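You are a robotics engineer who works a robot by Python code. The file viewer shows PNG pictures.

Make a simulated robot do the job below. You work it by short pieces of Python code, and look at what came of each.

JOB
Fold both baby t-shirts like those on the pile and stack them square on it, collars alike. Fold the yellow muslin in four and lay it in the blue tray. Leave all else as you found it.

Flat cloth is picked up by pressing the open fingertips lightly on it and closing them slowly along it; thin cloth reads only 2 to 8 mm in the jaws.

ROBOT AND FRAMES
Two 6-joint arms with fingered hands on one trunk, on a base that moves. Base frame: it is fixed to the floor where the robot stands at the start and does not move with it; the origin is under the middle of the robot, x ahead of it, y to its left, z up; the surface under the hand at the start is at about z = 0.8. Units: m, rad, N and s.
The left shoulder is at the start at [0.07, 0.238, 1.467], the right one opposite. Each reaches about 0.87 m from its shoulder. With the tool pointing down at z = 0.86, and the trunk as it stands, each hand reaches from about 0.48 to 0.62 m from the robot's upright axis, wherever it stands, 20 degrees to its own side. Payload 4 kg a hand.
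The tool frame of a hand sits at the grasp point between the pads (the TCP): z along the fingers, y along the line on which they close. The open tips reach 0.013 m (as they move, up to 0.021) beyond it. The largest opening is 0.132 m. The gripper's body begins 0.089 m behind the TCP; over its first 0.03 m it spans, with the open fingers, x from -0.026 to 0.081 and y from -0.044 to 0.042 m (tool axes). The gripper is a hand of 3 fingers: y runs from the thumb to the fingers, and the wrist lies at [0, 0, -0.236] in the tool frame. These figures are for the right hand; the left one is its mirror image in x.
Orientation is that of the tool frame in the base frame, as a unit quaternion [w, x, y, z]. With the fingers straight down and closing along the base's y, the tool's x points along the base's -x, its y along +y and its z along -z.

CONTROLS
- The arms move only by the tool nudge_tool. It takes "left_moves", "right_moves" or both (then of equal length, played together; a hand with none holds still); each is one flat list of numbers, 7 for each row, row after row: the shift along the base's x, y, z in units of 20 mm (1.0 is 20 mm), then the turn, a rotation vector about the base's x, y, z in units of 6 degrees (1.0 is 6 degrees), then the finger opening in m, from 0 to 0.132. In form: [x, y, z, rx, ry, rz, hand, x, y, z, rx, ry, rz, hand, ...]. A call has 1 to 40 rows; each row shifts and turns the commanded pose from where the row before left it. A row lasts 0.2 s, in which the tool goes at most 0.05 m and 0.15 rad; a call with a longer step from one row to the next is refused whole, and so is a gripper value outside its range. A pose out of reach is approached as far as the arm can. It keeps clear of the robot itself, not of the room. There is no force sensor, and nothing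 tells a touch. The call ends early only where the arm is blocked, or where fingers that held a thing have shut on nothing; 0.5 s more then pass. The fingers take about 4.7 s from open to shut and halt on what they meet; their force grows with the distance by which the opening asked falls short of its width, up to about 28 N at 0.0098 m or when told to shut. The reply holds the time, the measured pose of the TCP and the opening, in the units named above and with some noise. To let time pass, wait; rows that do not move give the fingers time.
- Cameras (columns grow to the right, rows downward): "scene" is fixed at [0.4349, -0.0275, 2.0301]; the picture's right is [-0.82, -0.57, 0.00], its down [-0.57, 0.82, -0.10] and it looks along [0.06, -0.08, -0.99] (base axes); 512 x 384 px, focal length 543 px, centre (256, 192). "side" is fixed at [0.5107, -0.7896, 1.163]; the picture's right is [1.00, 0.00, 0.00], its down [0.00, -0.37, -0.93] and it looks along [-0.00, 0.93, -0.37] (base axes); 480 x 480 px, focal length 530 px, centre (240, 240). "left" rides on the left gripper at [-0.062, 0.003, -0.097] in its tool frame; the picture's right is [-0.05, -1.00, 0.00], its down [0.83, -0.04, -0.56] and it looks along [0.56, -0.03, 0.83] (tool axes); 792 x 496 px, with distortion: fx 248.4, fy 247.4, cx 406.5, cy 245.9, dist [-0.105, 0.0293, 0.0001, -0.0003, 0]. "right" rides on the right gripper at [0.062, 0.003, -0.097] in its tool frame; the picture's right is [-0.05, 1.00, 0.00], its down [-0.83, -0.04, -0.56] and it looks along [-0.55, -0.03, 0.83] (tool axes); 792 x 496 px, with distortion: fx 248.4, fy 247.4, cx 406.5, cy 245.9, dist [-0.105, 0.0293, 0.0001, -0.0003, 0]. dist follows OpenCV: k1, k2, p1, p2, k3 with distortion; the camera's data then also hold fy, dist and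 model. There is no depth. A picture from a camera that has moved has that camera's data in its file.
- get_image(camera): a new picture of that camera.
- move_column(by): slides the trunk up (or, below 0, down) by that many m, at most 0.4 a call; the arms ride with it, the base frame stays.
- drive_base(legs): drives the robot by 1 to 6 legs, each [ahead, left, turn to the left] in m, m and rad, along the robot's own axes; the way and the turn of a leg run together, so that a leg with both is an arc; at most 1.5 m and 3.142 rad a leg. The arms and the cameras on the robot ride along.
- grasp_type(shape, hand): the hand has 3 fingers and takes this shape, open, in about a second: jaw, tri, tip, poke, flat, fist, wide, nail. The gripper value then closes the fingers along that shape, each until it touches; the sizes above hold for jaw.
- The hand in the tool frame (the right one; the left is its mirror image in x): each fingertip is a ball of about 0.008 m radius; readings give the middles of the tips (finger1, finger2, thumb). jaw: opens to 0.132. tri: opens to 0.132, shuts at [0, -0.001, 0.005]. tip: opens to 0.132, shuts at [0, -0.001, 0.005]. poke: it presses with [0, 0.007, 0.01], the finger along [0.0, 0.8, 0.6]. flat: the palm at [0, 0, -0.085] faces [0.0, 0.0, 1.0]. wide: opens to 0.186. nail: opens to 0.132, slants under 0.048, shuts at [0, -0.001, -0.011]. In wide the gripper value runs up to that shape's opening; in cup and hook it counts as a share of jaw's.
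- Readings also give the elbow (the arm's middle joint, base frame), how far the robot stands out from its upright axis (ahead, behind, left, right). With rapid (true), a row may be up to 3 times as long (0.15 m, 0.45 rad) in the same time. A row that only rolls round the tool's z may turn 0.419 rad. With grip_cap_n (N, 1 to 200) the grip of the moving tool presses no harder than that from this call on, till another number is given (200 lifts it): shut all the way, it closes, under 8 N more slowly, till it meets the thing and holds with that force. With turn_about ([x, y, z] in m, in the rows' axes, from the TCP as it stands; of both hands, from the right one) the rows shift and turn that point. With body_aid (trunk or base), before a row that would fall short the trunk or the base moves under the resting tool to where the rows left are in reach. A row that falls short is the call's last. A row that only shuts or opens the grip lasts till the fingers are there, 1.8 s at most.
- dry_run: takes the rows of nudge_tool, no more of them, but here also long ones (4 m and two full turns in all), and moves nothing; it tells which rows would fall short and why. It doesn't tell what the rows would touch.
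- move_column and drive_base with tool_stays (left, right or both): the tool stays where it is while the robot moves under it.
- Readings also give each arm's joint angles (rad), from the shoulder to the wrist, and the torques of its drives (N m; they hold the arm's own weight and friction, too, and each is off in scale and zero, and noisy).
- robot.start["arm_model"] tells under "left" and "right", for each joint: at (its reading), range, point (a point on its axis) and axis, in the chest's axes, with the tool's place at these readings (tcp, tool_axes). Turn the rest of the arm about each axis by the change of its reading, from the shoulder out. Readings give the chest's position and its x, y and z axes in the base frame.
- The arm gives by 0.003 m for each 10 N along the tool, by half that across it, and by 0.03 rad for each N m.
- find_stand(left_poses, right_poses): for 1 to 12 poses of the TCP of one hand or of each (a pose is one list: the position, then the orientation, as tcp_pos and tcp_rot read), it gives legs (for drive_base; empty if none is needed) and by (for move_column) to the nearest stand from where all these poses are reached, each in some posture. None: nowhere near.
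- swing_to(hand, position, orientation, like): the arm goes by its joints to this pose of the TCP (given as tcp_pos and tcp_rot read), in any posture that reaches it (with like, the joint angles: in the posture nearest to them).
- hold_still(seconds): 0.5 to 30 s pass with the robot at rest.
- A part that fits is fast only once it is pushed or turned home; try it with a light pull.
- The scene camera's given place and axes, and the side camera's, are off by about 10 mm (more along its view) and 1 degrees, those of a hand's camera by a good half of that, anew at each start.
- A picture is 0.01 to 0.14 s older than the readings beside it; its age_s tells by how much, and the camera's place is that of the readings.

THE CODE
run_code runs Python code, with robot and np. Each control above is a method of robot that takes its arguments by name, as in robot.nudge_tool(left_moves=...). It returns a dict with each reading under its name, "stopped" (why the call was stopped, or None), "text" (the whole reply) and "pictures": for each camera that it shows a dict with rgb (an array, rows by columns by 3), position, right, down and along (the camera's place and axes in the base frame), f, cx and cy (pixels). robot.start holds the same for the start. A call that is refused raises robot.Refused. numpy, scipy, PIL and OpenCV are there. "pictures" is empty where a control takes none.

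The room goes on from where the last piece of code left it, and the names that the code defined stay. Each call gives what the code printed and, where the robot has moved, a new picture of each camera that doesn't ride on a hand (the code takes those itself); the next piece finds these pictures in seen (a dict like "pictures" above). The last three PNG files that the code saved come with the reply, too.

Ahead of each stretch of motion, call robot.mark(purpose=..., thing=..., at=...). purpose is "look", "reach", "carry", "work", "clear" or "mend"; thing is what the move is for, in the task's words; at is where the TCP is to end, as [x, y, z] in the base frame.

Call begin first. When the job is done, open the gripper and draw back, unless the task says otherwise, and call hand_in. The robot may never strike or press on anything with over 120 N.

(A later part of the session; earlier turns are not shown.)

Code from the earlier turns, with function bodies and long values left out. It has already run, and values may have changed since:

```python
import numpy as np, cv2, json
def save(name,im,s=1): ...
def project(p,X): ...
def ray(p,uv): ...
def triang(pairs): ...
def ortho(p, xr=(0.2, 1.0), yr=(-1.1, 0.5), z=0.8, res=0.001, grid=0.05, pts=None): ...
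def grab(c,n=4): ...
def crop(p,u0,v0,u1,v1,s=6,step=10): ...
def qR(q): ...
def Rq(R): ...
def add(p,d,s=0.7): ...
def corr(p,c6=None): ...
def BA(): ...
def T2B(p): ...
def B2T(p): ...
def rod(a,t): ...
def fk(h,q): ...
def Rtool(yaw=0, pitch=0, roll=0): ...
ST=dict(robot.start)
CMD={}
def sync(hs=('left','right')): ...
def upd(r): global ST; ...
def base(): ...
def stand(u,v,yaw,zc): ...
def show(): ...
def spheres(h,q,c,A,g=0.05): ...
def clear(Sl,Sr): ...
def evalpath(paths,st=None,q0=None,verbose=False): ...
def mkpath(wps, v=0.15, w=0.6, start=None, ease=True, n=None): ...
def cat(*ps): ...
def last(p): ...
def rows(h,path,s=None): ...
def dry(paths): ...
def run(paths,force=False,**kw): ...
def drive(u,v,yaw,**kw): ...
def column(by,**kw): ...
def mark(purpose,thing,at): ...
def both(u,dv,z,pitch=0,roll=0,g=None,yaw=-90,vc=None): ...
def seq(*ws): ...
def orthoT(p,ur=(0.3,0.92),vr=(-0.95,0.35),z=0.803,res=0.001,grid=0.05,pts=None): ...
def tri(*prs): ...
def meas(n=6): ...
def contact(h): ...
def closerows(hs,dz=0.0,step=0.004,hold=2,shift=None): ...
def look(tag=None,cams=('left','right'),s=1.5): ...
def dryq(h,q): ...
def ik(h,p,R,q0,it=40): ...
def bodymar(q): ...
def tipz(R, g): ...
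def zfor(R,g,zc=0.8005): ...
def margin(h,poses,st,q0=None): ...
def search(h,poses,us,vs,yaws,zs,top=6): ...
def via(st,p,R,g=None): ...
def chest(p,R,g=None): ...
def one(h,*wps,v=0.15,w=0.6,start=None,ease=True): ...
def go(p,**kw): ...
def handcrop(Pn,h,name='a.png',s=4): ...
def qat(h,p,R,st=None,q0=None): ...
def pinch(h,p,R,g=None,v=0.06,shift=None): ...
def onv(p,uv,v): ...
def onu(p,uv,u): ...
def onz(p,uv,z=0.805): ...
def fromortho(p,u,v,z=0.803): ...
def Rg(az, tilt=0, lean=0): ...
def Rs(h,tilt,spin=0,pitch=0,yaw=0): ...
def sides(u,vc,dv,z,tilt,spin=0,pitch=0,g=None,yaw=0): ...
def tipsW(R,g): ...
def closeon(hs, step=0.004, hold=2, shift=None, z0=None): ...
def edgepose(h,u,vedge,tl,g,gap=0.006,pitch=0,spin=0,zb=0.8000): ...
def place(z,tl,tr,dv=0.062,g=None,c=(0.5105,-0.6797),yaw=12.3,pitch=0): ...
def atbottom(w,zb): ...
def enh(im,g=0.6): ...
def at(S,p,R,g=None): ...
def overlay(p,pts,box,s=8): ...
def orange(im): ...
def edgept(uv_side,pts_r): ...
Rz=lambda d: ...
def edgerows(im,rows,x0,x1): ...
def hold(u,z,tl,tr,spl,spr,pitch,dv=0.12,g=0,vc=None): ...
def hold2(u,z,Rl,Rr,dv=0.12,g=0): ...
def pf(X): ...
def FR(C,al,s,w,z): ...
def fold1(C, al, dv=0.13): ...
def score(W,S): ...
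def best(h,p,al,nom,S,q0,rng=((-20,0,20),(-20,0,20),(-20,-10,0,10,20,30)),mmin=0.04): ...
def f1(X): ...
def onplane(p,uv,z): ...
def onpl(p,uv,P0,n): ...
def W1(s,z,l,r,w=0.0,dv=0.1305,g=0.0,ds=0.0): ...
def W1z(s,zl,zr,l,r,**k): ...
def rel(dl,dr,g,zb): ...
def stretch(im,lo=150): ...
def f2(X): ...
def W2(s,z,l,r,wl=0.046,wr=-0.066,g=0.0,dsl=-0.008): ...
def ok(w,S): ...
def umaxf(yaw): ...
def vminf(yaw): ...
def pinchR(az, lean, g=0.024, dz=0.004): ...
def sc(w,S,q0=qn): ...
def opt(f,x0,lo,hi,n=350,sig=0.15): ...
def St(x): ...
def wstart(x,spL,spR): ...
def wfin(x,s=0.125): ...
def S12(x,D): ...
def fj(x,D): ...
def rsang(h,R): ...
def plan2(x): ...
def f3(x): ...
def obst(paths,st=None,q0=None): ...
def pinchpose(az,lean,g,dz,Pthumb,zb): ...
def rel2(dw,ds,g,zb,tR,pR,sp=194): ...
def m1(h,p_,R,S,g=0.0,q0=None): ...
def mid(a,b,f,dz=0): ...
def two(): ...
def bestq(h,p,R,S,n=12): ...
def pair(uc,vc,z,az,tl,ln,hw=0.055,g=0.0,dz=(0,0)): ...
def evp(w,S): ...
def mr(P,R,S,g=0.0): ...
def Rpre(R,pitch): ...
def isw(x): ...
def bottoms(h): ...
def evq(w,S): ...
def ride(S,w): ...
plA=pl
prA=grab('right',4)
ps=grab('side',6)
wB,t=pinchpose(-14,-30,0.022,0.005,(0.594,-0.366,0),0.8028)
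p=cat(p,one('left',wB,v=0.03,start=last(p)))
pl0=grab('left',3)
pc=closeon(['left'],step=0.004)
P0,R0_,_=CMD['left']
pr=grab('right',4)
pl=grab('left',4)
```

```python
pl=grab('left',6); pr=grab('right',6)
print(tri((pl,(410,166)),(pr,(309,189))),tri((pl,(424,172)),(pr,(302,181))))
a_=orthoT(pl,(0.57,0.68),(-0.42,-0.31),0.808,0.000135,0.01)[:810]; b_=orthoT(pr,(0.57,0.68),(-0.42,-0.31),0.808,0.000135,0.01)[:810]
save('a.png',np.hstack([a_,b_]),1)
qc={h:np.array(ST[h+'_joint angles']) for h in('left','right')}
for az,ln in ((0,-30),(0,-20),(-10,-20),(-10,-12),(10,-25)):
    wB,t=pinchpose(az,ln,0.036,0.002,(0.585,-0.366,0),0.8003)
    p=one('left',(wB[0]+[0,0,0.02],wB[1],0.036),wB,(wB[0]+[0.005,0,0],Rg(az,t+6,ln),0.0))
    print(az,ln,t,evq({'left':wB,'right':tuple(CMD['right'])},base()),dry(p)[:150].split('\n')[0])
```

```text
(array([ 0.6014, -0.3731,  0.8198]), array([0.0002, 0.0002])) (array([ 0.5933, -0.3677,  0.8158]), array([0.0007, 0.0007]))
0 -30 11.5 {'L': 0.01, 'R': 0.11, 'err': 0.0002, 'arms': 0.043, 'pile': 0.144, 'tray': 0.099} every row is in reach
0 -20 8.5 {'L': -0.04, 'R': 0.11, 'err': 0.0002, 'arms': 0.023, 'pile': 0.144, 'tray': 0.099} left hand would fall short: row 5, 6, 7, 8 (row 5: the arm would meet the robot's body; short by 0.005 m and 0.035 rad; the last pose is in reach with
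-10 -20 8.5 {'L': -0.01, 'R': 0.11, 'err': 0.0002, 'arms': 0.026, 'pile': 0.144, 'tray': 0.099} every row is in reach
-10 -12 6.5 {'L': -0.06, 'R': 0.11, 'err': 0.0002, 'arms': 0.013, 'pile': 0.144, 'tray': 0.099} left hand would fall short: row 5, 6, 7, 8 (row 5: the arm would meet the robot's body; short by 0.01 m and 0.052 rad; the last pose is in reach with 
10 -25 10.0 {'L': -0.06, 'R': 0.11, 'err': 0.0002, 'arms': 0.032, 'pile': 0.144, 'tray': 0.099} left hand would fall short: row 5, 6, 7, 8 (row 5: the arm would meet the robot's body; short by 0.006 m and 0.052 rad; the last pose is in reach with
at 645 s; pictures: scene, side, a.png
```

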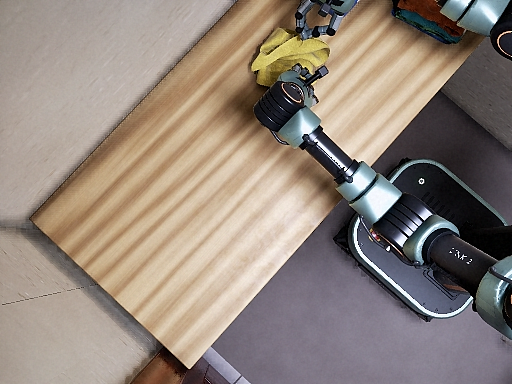

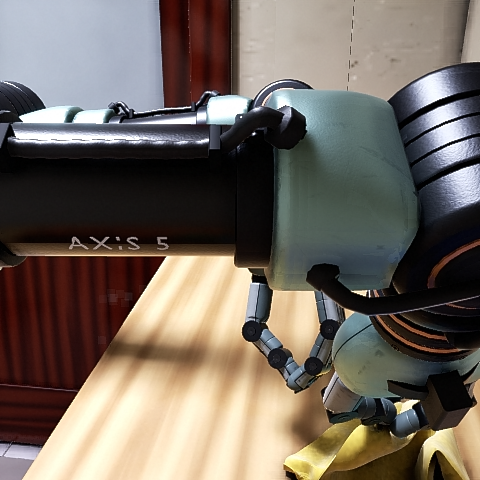

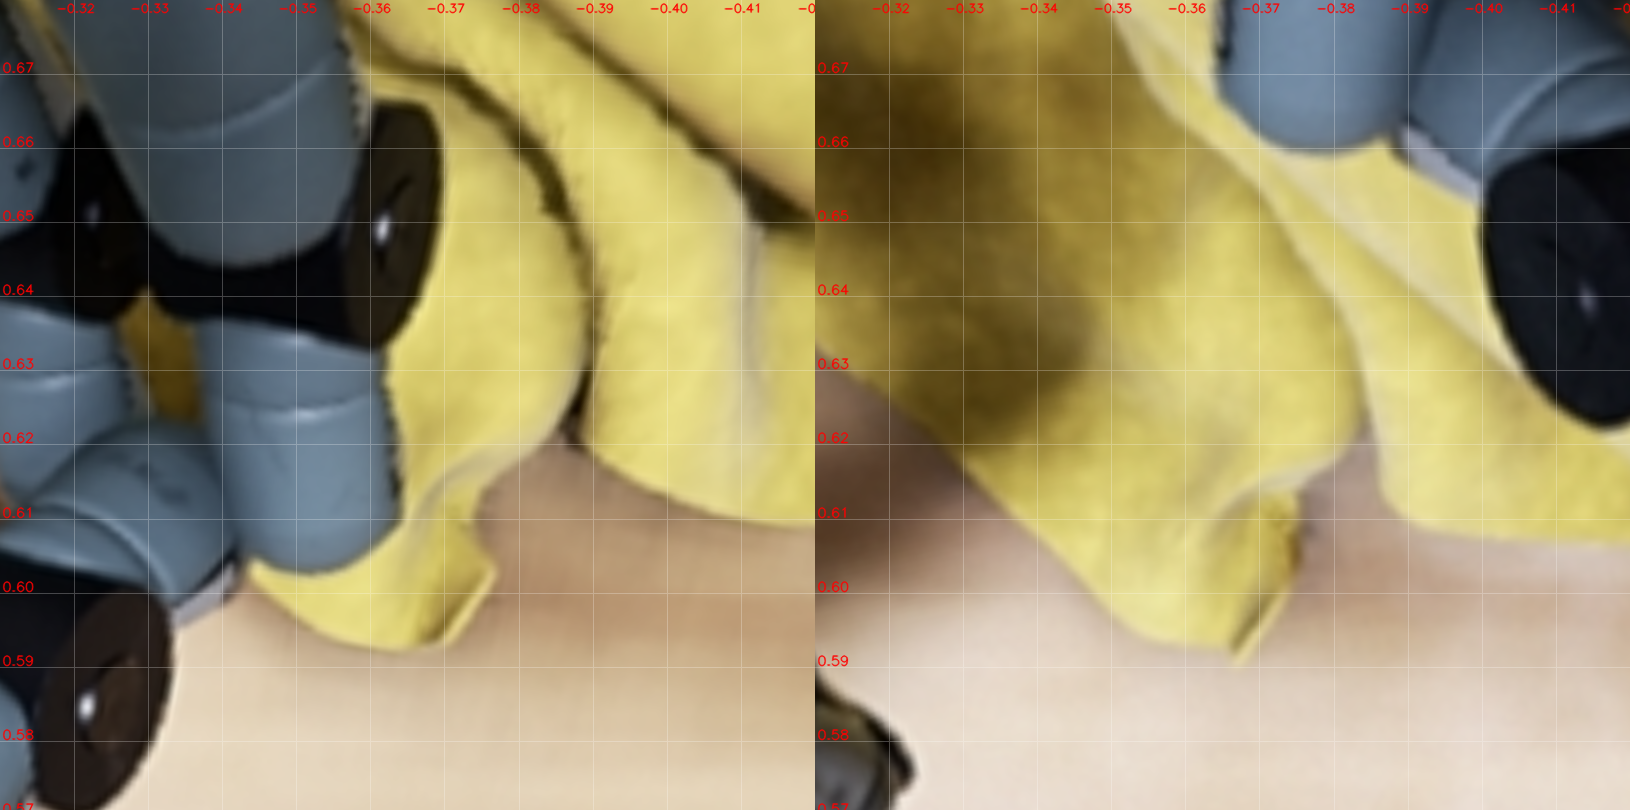

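```python
def levelpose(az,ln,g,mid,zt,zf,tmax=26):
    # tilt so that the thumb's bottom is at zt and the lower finger's at zf; mid: (u,v) of the TCP
    for t in np.arange(-5,tmax+0.01,0.25):
        R=Rg(az,t,ln); T=tipsW(R,g)
        if T[:2,2].min()-T[2,2]>=zf-zt: break
    z=max(zt+0.008-T[2,2],zf+0.008-T[:2,2].min())
    c_=(T[2]+(T[0]+T[1])/2)/2
    return (np.array([mid[0]-c_[0],mid[1]-c_[1],z]),R,g)
def levelclose(az,ln,g0,mid,zt,zf0,zf1,shift=0.0,step=0.004,tmax=22):
    n=int(np.ceil(g0/step)); d=np.array([np.cos(np.radians(az)),np.sin(np.radians(az))]); L=[]
    for i in range(1,n+1): L.append(levelpose(az,ln,g0*(1-i/n),np.array(mid)+d*shift*i/n,zt,zf0+(zf1-zf0)*i/n,tmax))
    return L+[L[-1]]*2
az,ln,g0=-10,-23,0.036; mid=np.array([0.584,-0.361])+0.0265*np.array([np.cos(np.radians(az)),np.sin(np.radians(az))])
wB=levelpose(az,ln,g0,mid,0.8008,0.8045); print(np.round(wB[0]+tipsW(wB[1],wB[2])-[0,0,0.008],4))
p=one('left',(wB[0]+[-0.002,0.003,0.022],wB[1],g0),v=0.08)
p=cat(p,{'left':[last(p)['left']]*2},one('left',wB,v=0.03,start=last(p)))
pc={'left':levelclose(az,ln,g0,mid,0.8008,0.8045,0.802,shift=0.002,tmax=20)}
print(dry(cat(p,pc))[:200])
go(p); print(bottoms('left')); pl0=grab('left',3)
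go({'left':pc['left'][:5]}); print(bottoms('left'),ST['left_gripper_width']); pl=grab('left',3)
save('a.png',np.hstack([crop(enh(pl0['rgb'],0.8),330,160,480,300,6,10),crop(enh(pl['rgb'],0.8),330,160,480,300,6,10)]),1)
```

```text
[[ 0.638  -0.3575  0.8045]
 [ 0.6342 -0.3793  0.8139]
 [ 0.5841 -0.3628  0.8008]]
every row is in reach
left fingertips at the last pose, as now bent (base frame): [[0.565, -0.447, 0.819], [0.571, -0.425, 0.809], [0.561, -0.434, 0.814]]
rows 14 {'err': np.float64(0.0002), 'marL': np.float64(-0.01), 'marR': np.float64(1.0), 'dq': np.float64(0.05), 'arms': np.float64(0.026), 'wall': np.float64(0.166), 'table': np.float64(0.062)}
[[ 0.6328 -0.3798  0.8166]
 [ 0.6366 -0.3582  0.8073]
 [ 0.5826 -0.3632  0.8033]]
rows 5 {'err': np.float64(0.0001), 'marL': np.float64(-0.03), 'marR': np.float64(1.0), 'dq': np.float64(0.02), 'arms': np.float64(0.033), 'wall': np.float64(0.167), 'table': np.float64(0.06)}
[[ 0.6202 -0.3783  0.8123]
 [ 0.6242 -0.3563  0.8029]
 [ 0.5988 -0.3643  0.8041]] 0.0122
at 650 s; pictures: scene, side, a.png
```

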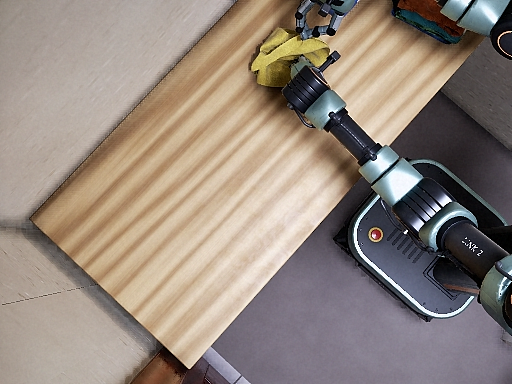

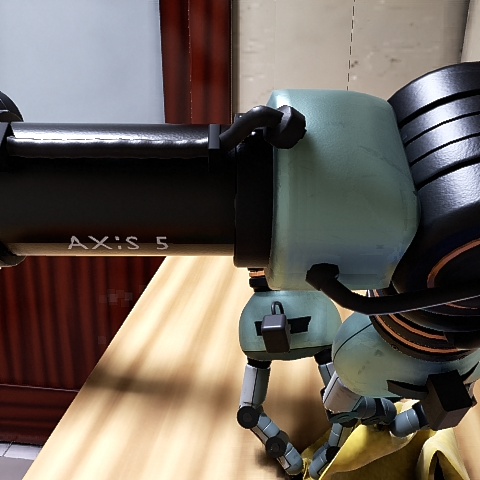

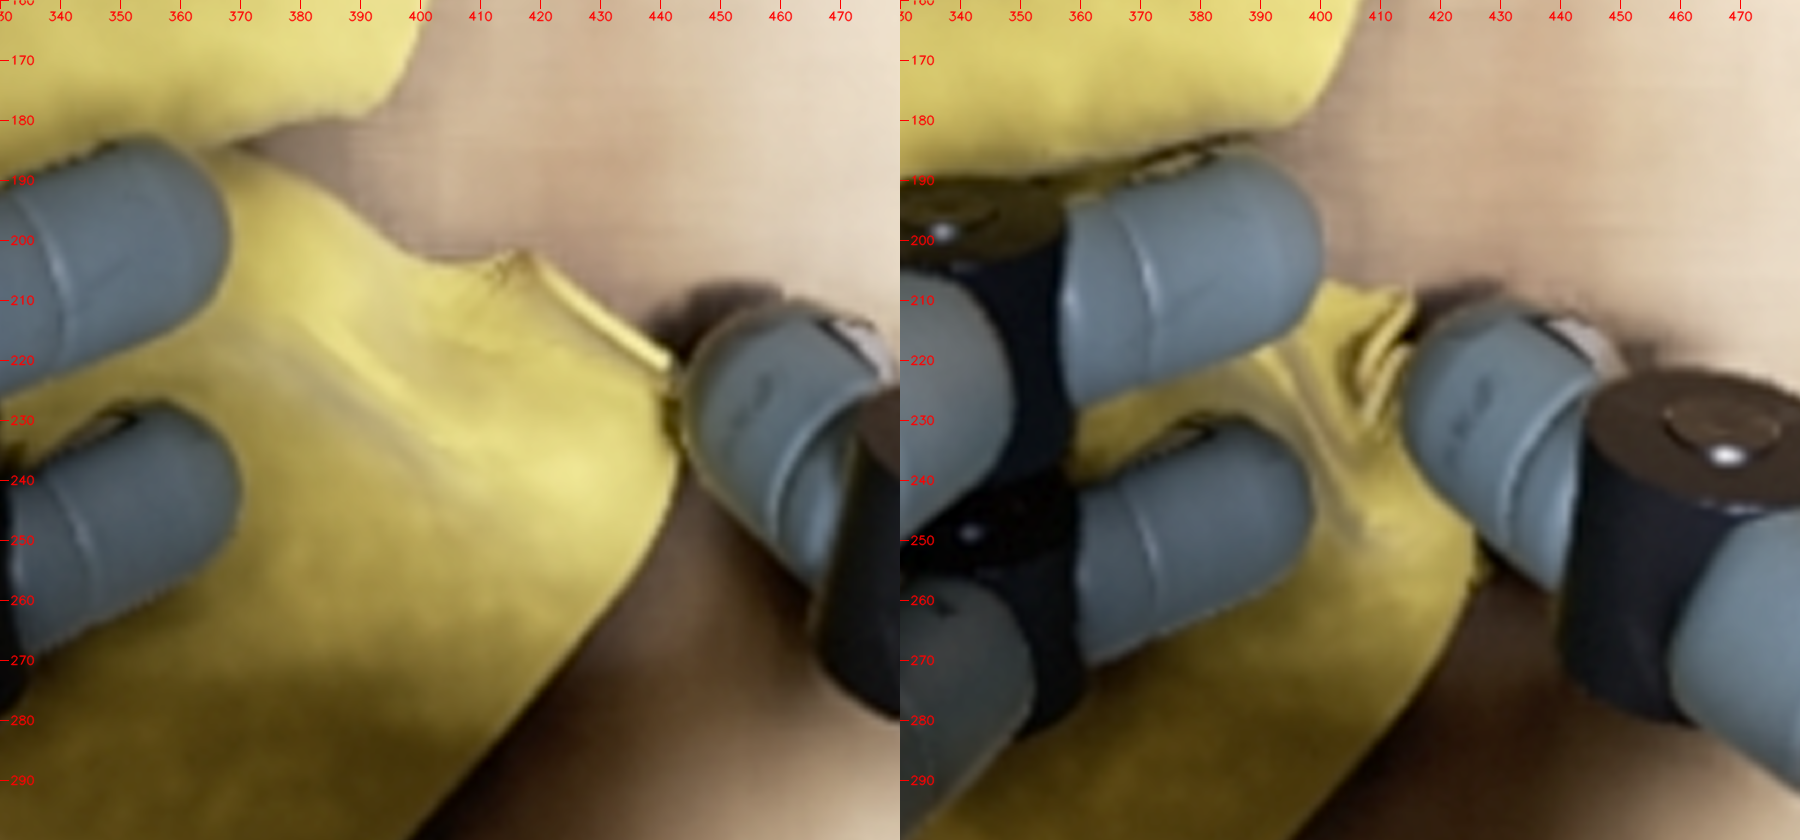

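```python
go({'left':pc['left'][5:]}); print(bottoms('left'),ST['left_gripper_width'],ST['left_fingertips'])
P0,R0_,_=CMD['left']
go(one('left',(P0+[-0.002,0.012,0.035],Rg(-15,15,-27),0.0),v=0.06)); print(ST['left_gripper_width'],ST['left_fingertips'])
pr=grab('right',4); pl=grab('left',4)
save('a.png',np.hstack([crop(enh(pl['rgb'],0.9),260,100,520,360,3.3,20)[:850],crop(enh(pr['rgb'],0.9),200,20,540,360,2.5,40)[:850]]),1)
```

```text
rows 6 {'err': np.float64(0.0001), 'marL': np.float64(-0.06), 'marR': np.float64(1.0), 'dq': np.float64(0.03), 'arms': np.float64(0.041), 'wall': np.float64(0.166), 'table': np.float64(0.058)}
[[ 0.61   -0.3763  0.8116]
 [ 0.6203 -0.3555  0.8028]
 [ 0.607  -0.3641  0.8084]] 0.004 [[-0.012, 0.0011, 0.0025], [0.012, 0.0075, 0.0037], [-0.0001, -0.0035, -0.0002]]
rows 5 {'err': np.float64(0.0001), 'marL': np.float64(-0.05), 'marR': np.float64(1.0), 'dq': np.float64(0.06), 'arms': np.float64(0.039), 'wall': np.float64(0.166), 'table': np.float64(0.063)}
0.0021 [[-0.012, 0.0011, 0.0025], [0.012, 0.0075, 0.0037], [-0.0001, -0.0035, -0.0002]]
at 653 s; pictures: scene, side, a.png
```

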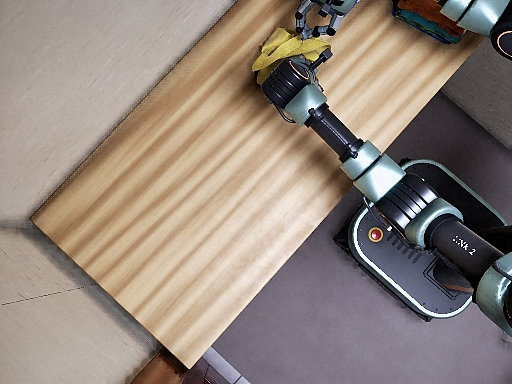

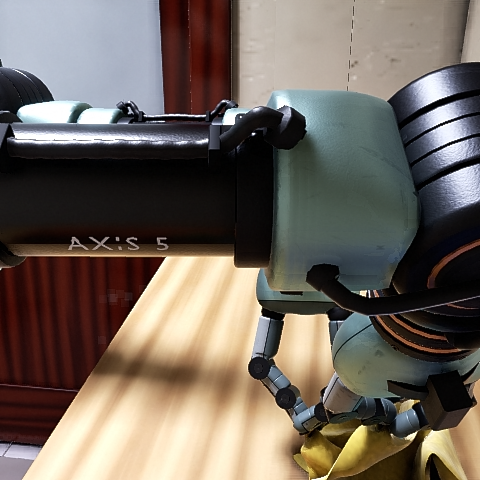

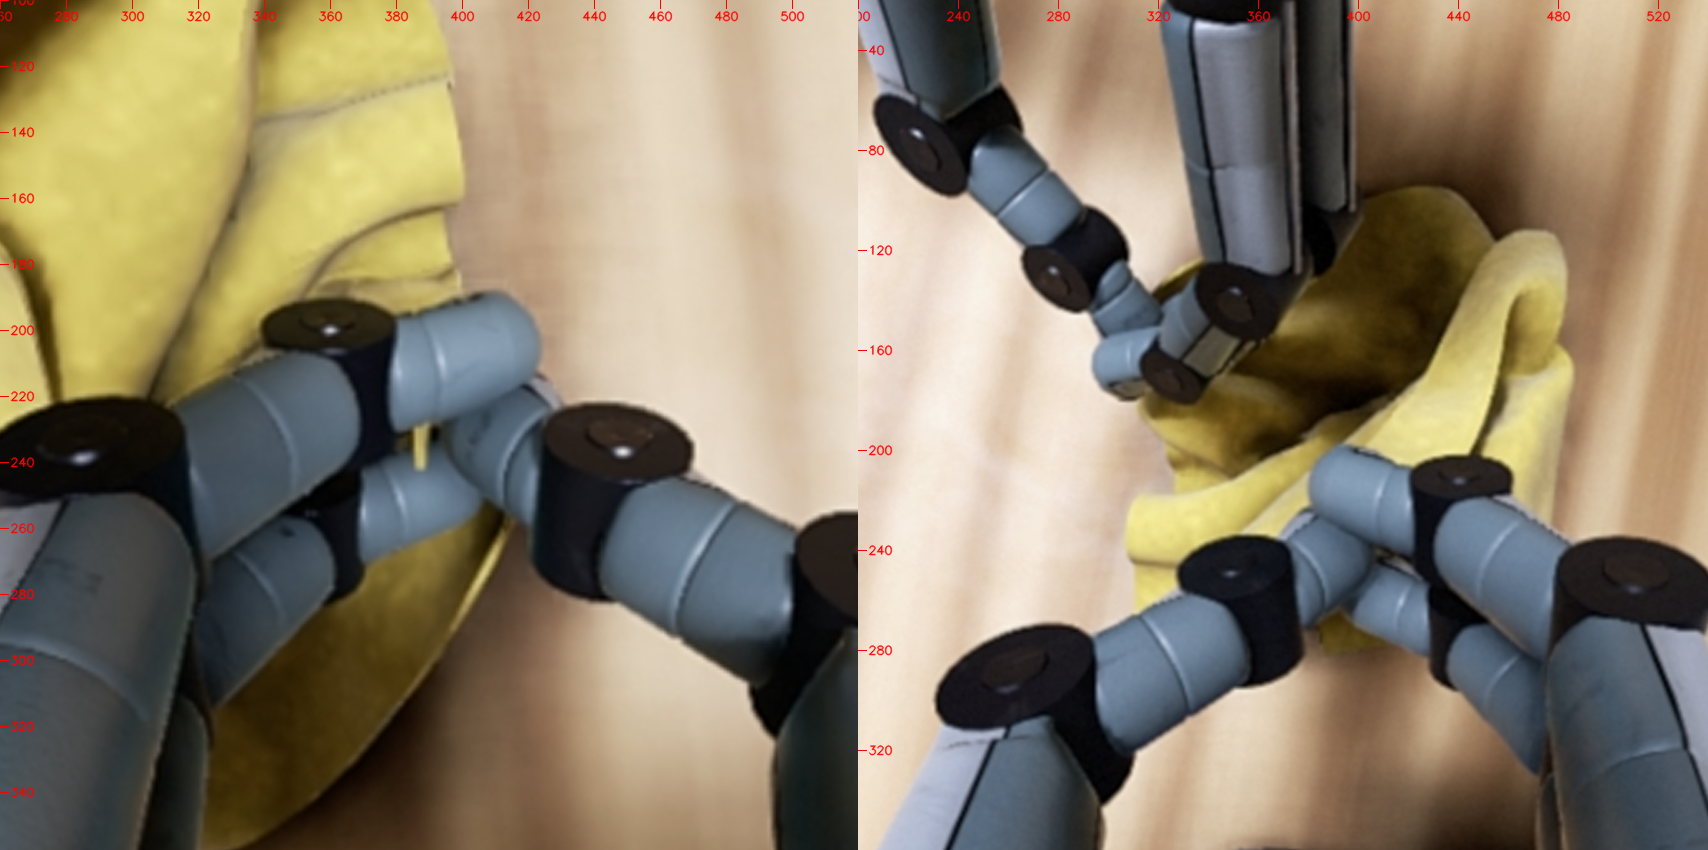

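```python
mark('mend','yellow muslin',(0.64,-0.37,1.05))
p=mkpath({'left':[((0.62,-0.30,0.91),Rg(-15,14,-25),None),((0.64,-0.265,0.99),Rg(-12,18,-22),None),((0.645,-0.265,1.05),Rg(-10,22,-20),None)],
          'right':[((0.655,-0.42,0.925),Rg(20,13,30),None),((0.645,-0.455,0.99),Rg(20,18,30),None),((0.645,-0.47,1.05),Rg(20,24,30),None)]},v=0.09)
print(evalpath(p)[0],obst(p)); go(p); print(ST['left_fingertips'],ST['right_fingertips'])
Pn=look()
```

```text
{'err': np.float64(0.0002), 'marL': np.float64(0.05), 'marR': np.float64(0.1), 'dq': np.float64(0.08), 'arms': np.float64(0.044), 'wall': np.float64(0.164), 'table': np.float64(0.099)} {'pile': 0.137, 'tray': 0.096}
rows 14 {'err': np.float64(0.0002), 'marL': np.float64(0.05), 'marR': np.float64(0.1), 'dq': np.float64(0.08), 'arms': np.float64(0.044), 'wall': np.float64(0.164), 'table': np.float64(0.099)}
[[-0.012, 0.0011, 0.0025], [0.012, 0.0075, 0.0037], [-0.0001, -0.0035, -0.0002]] [[0.0121, 0.0032, 0.0034], [-0.0128, 0.0059, 0.0045], [-0.0006, -0.0014, 0.001]]
at 657 s; pictures: scene, side, a.png
```

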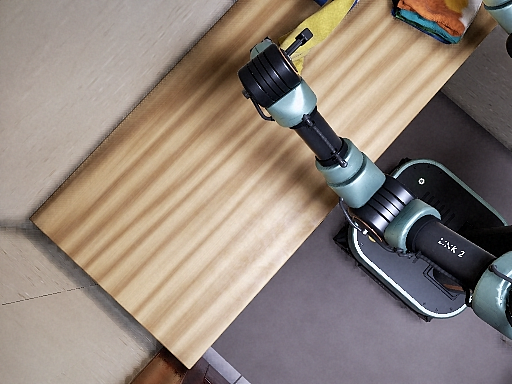

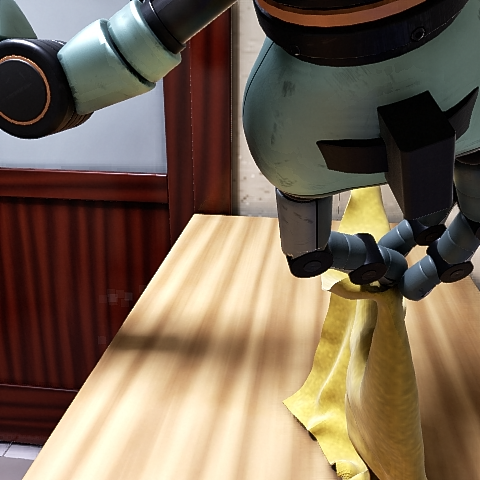

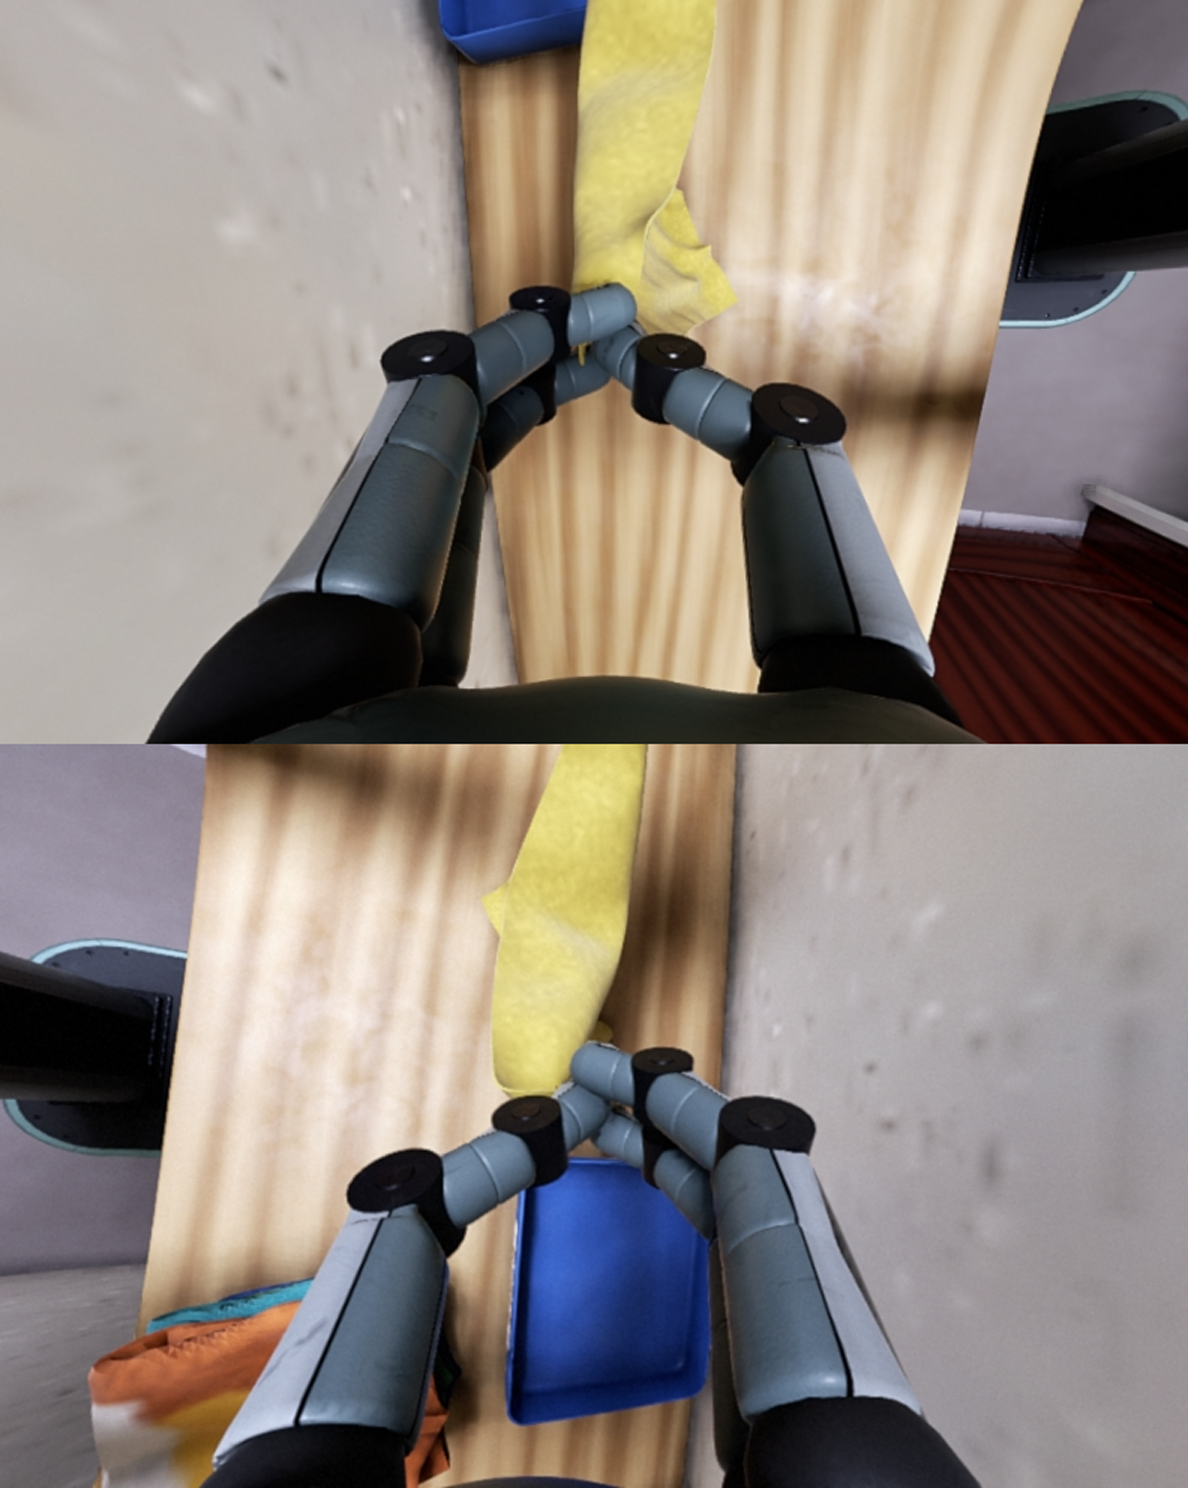

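```python
mark('mend','yellow muslin',(0.50,-0.295,0.82))
column(0.07); drive(0.10,-0.31,0); show()
ps=grab('side',3); pl=grab('left',2); pr=grab('right',2)
save('a.png',np.hstack([cv2.resize(ps['rgb'],(992,992)),np.vstack([pl['rgb'],pr['rgb']])]),1)
```

```text
t 660.9 chest [ 0.106 -0.307  1.41 ] yaw 0.0 travel [-0.856, 0.084] out [0.66, 0.26, 0.3, 0.3]
left [ 0.7165 -0.1729  1.1192] err [0. 0. 0.] rot err 0.000 w 0.0021 tips [[-0.012, 0.0011, 0.0025], [0.012, 0.0075, 0.0037], [-0.0001, -0.0035, -0.0002]] 
   q [0.651, -0.042, 0.0, 1.552, 0.368, -1.936, 0.07] tau [14.08, -1.45, 0.27, 4.21, 0.44, 0.14, 0.12]
right [ 0.7161 -0.3782  1.1197] err [0. 0. 0.] rot err 0.000 w 0.0 tips [[0.0121, 0.0032, 0.0034], [-0.0128, 0.0059, 0.0045], [-0.0006, -0.0014, 0.001]] 
   q [0.6, -0.091, 0.0, 1.541, 0.536, -1.803, 0.024] tau [14.42, -2.19, -0.33, 5.89, 0.37, 0.19, 0.05]
at 664 s; pictures: scene, side, a.png
```

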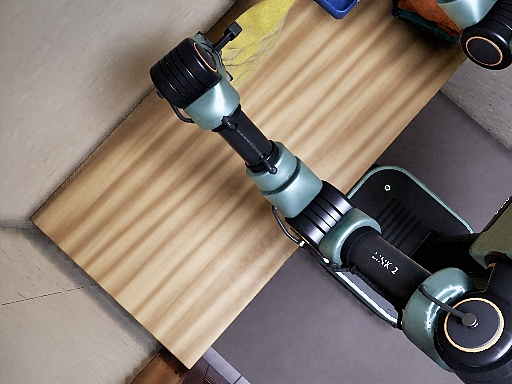

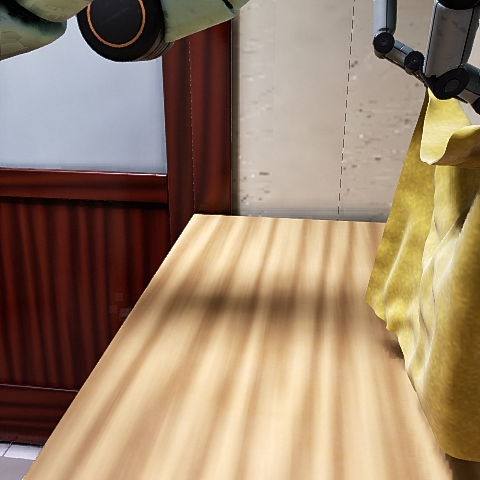

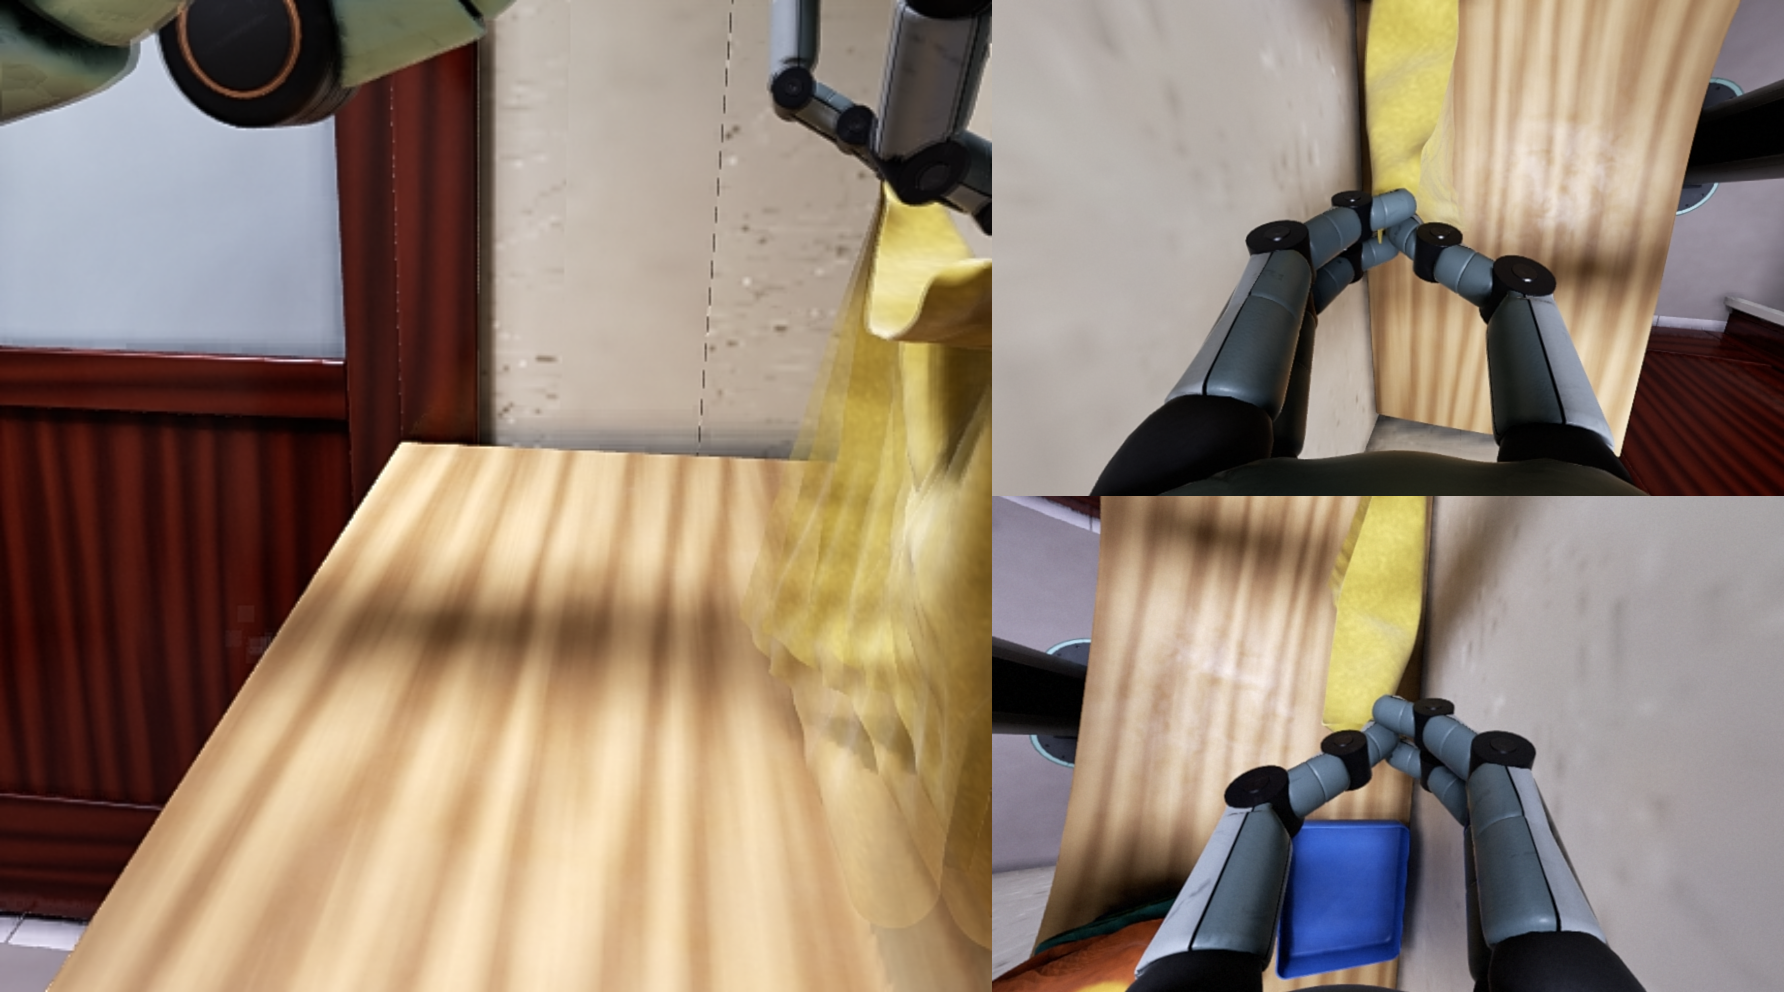

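```python
upd(robot.hold_still(seconds=1.5))
ps=grab('side',1); pl=grab('left',1); pr=grab('right',1); pt=grab('scene',2)
save('a.png',np.hstack([crop(enh(ps['rgb'],0.9),300,60,480,480,2.3,40)[:960],crop(enh(pl['rgb'],1.1),330,0,530,260,3.7,40)[:960],crop(enh(pr['rgb'],1.1),280,0,480,260,3.7,40)[:960]]),1)
```

```text
at 668 s; pictures: scene, side, a.png
```

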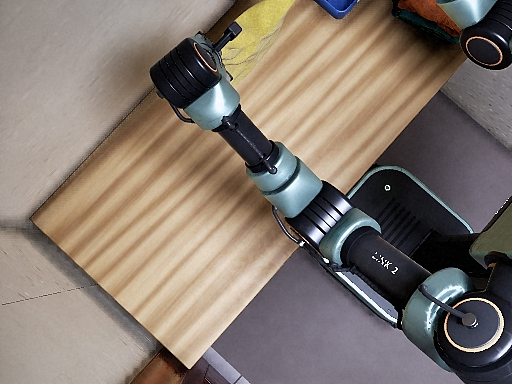

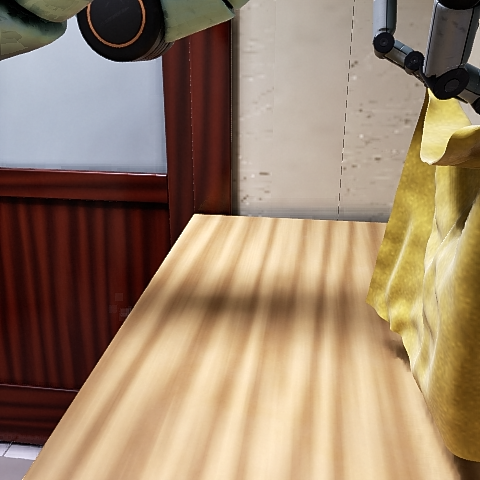

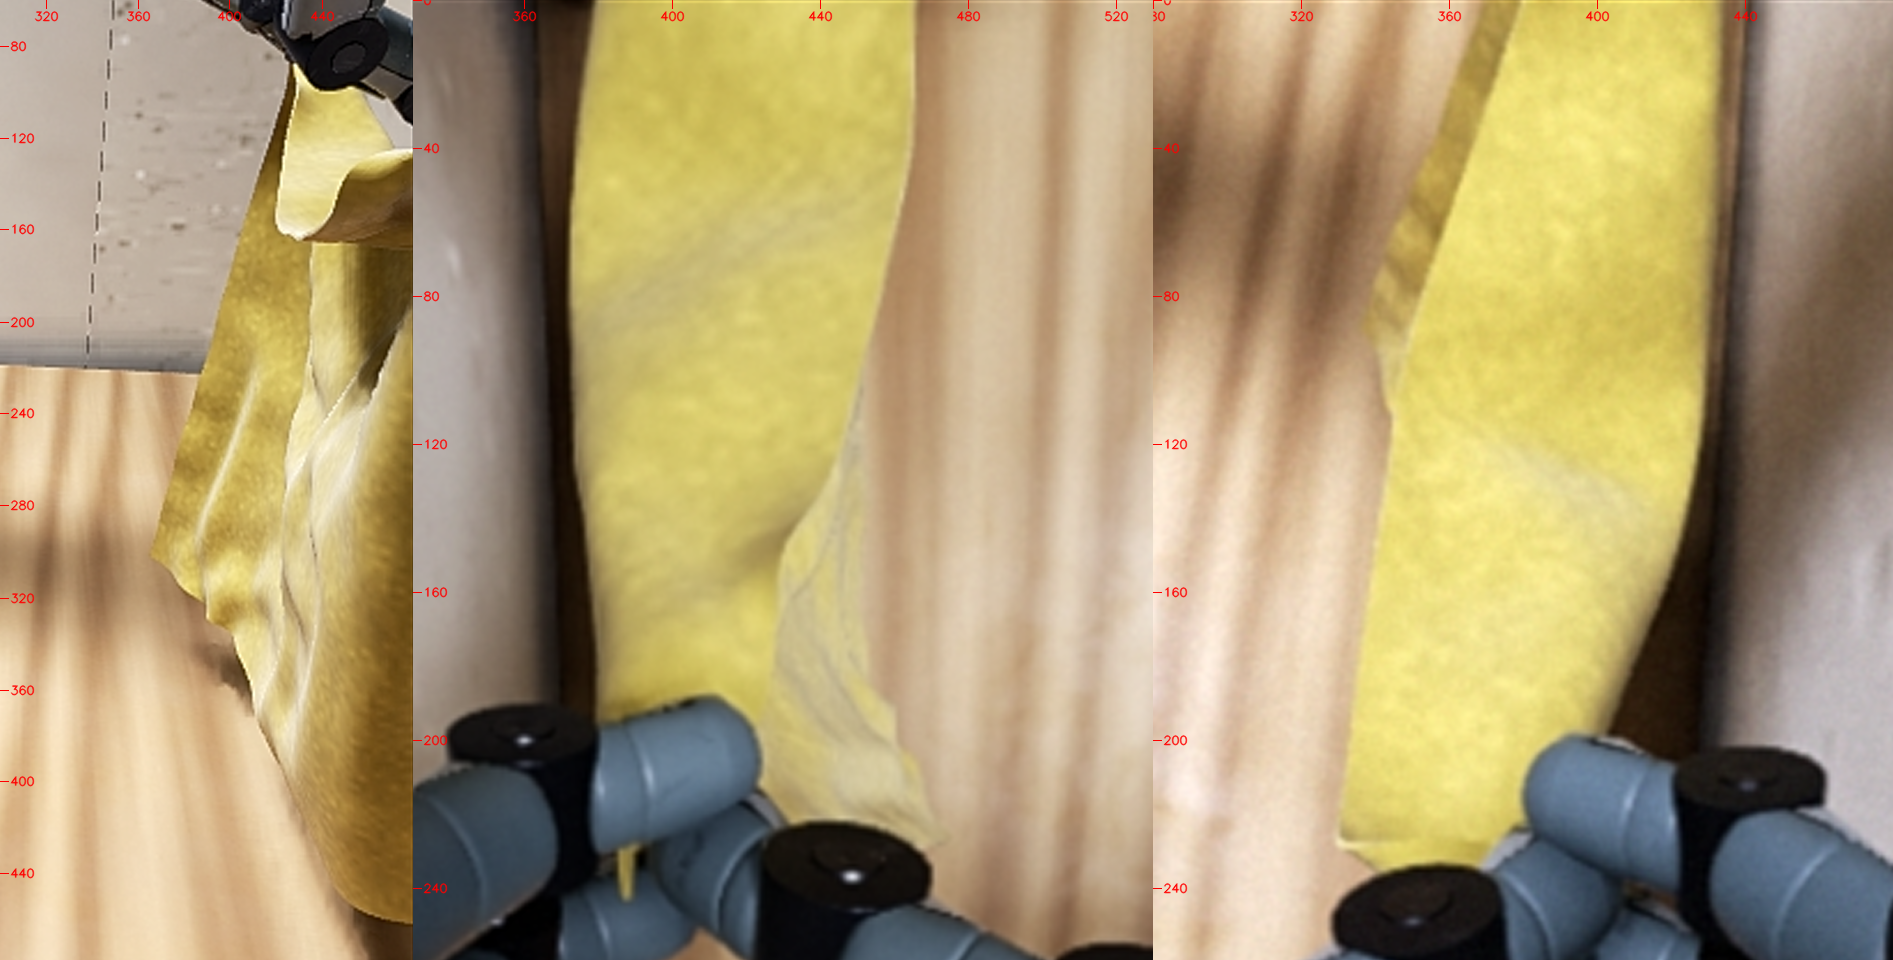

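```python
def both(u,z,vl,vr,tl,tr,azl=-12,lnl=-22,azr=20,lnr=30,g=0.0):
    return {'left':(np.array([u,vl,z]),Rg(azl,tl,lnl),g),'right':(np.array([u,vr,z]),Rg(azr,tr,lnr),g)}
p=mkpath(seq(both(0.705,1.085,-0.170,-0.392,21,23),both(0.665,1.02,-0.170,-0.402,18,20),both(0.64,0.95,-0.170,-0.402,15,16),both(0.63,0.89,-0.170,-0.402,15,15)),v=0.09)
print(evalpath(p)[0],obst(p)); go(p); print(ST['left_fingertips'],ST['right_fingertips'])
drive(-0.05,-0.307,0); show()
pt=grab('scene',3); ps=grab('side',2)
save('a.png',np.hstack([orthoT(pt,(0.40,0.82),(-0.5,-0.08),0.81,0.0005)[:830],crop(enh(ps['rgb'],1.0),100,200,420,480,3,40)[:830]]),1)
```

```text
{'err': np.float64(0.0002), 'marL': np.float64(0.11), 'marR': np.float64(0.11), 'dq': np.float64(0.06), 'arms': np.float64(0.148), 'wall': np.float64(0.133), 'table': np.float64(0.129)} {'pile': 0.112, 'tray': 0.09}
rows 15 {'err': np.float64(0.0002), 'marL': np.float64(0.11), 'marR': np.float64(0.11), 'dq': np.float64(0.06), 'arms': np.float64(0.148), 'wall': np.float64(0.133), 'table': np.float64(0.129)}
[[-0.012, 0.0011, 0.0025], [0.012, 0.0075, 0.0037], [-0.0001, -0.0035, -0.0002]] [[0.0121, 0.0032, 0.0034], [-0.0128, 0.0059, 0.0045], [-0.0006, -0.0014, 0.001]]
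t 674.1 chest [-0.046 -0.307  1.41 ] yaw -0.0 travel [-0.856, 0.084] out [0.58, 0.25, 0.29, 0.29]
left [ 0.4801 -0.169   0.8914] err [0. 0. 0.] rot err 0.000 w 0.0021 tips [[-0.012, 0.0011, 0.0025], [0.012, 0.0075, 0.0037], [-0.0001, -0.0035, -0.0002]] 
   q [0.213, -0.009, 0.0, 1.454, 0.412, -1.473, -0.161] tau [10.06, -0.47, -0.26, 4.38, 0.53, 0.19, 0.0]
right [ 0.4792 -0.4016  0.8909] err [0. 0. 0.] rot err 0.000 w 0.0 tips [[0.0121, 0.0032, 0.0034], [-0.0128, 0.0059, 0.0045], [-0.0006, -0.0014, 0.001]] 
   q [0.291, -0.035, 0.0, 1.304, 0.538, -1.503, -0.278] tau [11.83, -1.33, -0.24, 6.13, 0.58, 0.14, -0.01]
at 675 s; pictures: scene, side, a.png
```

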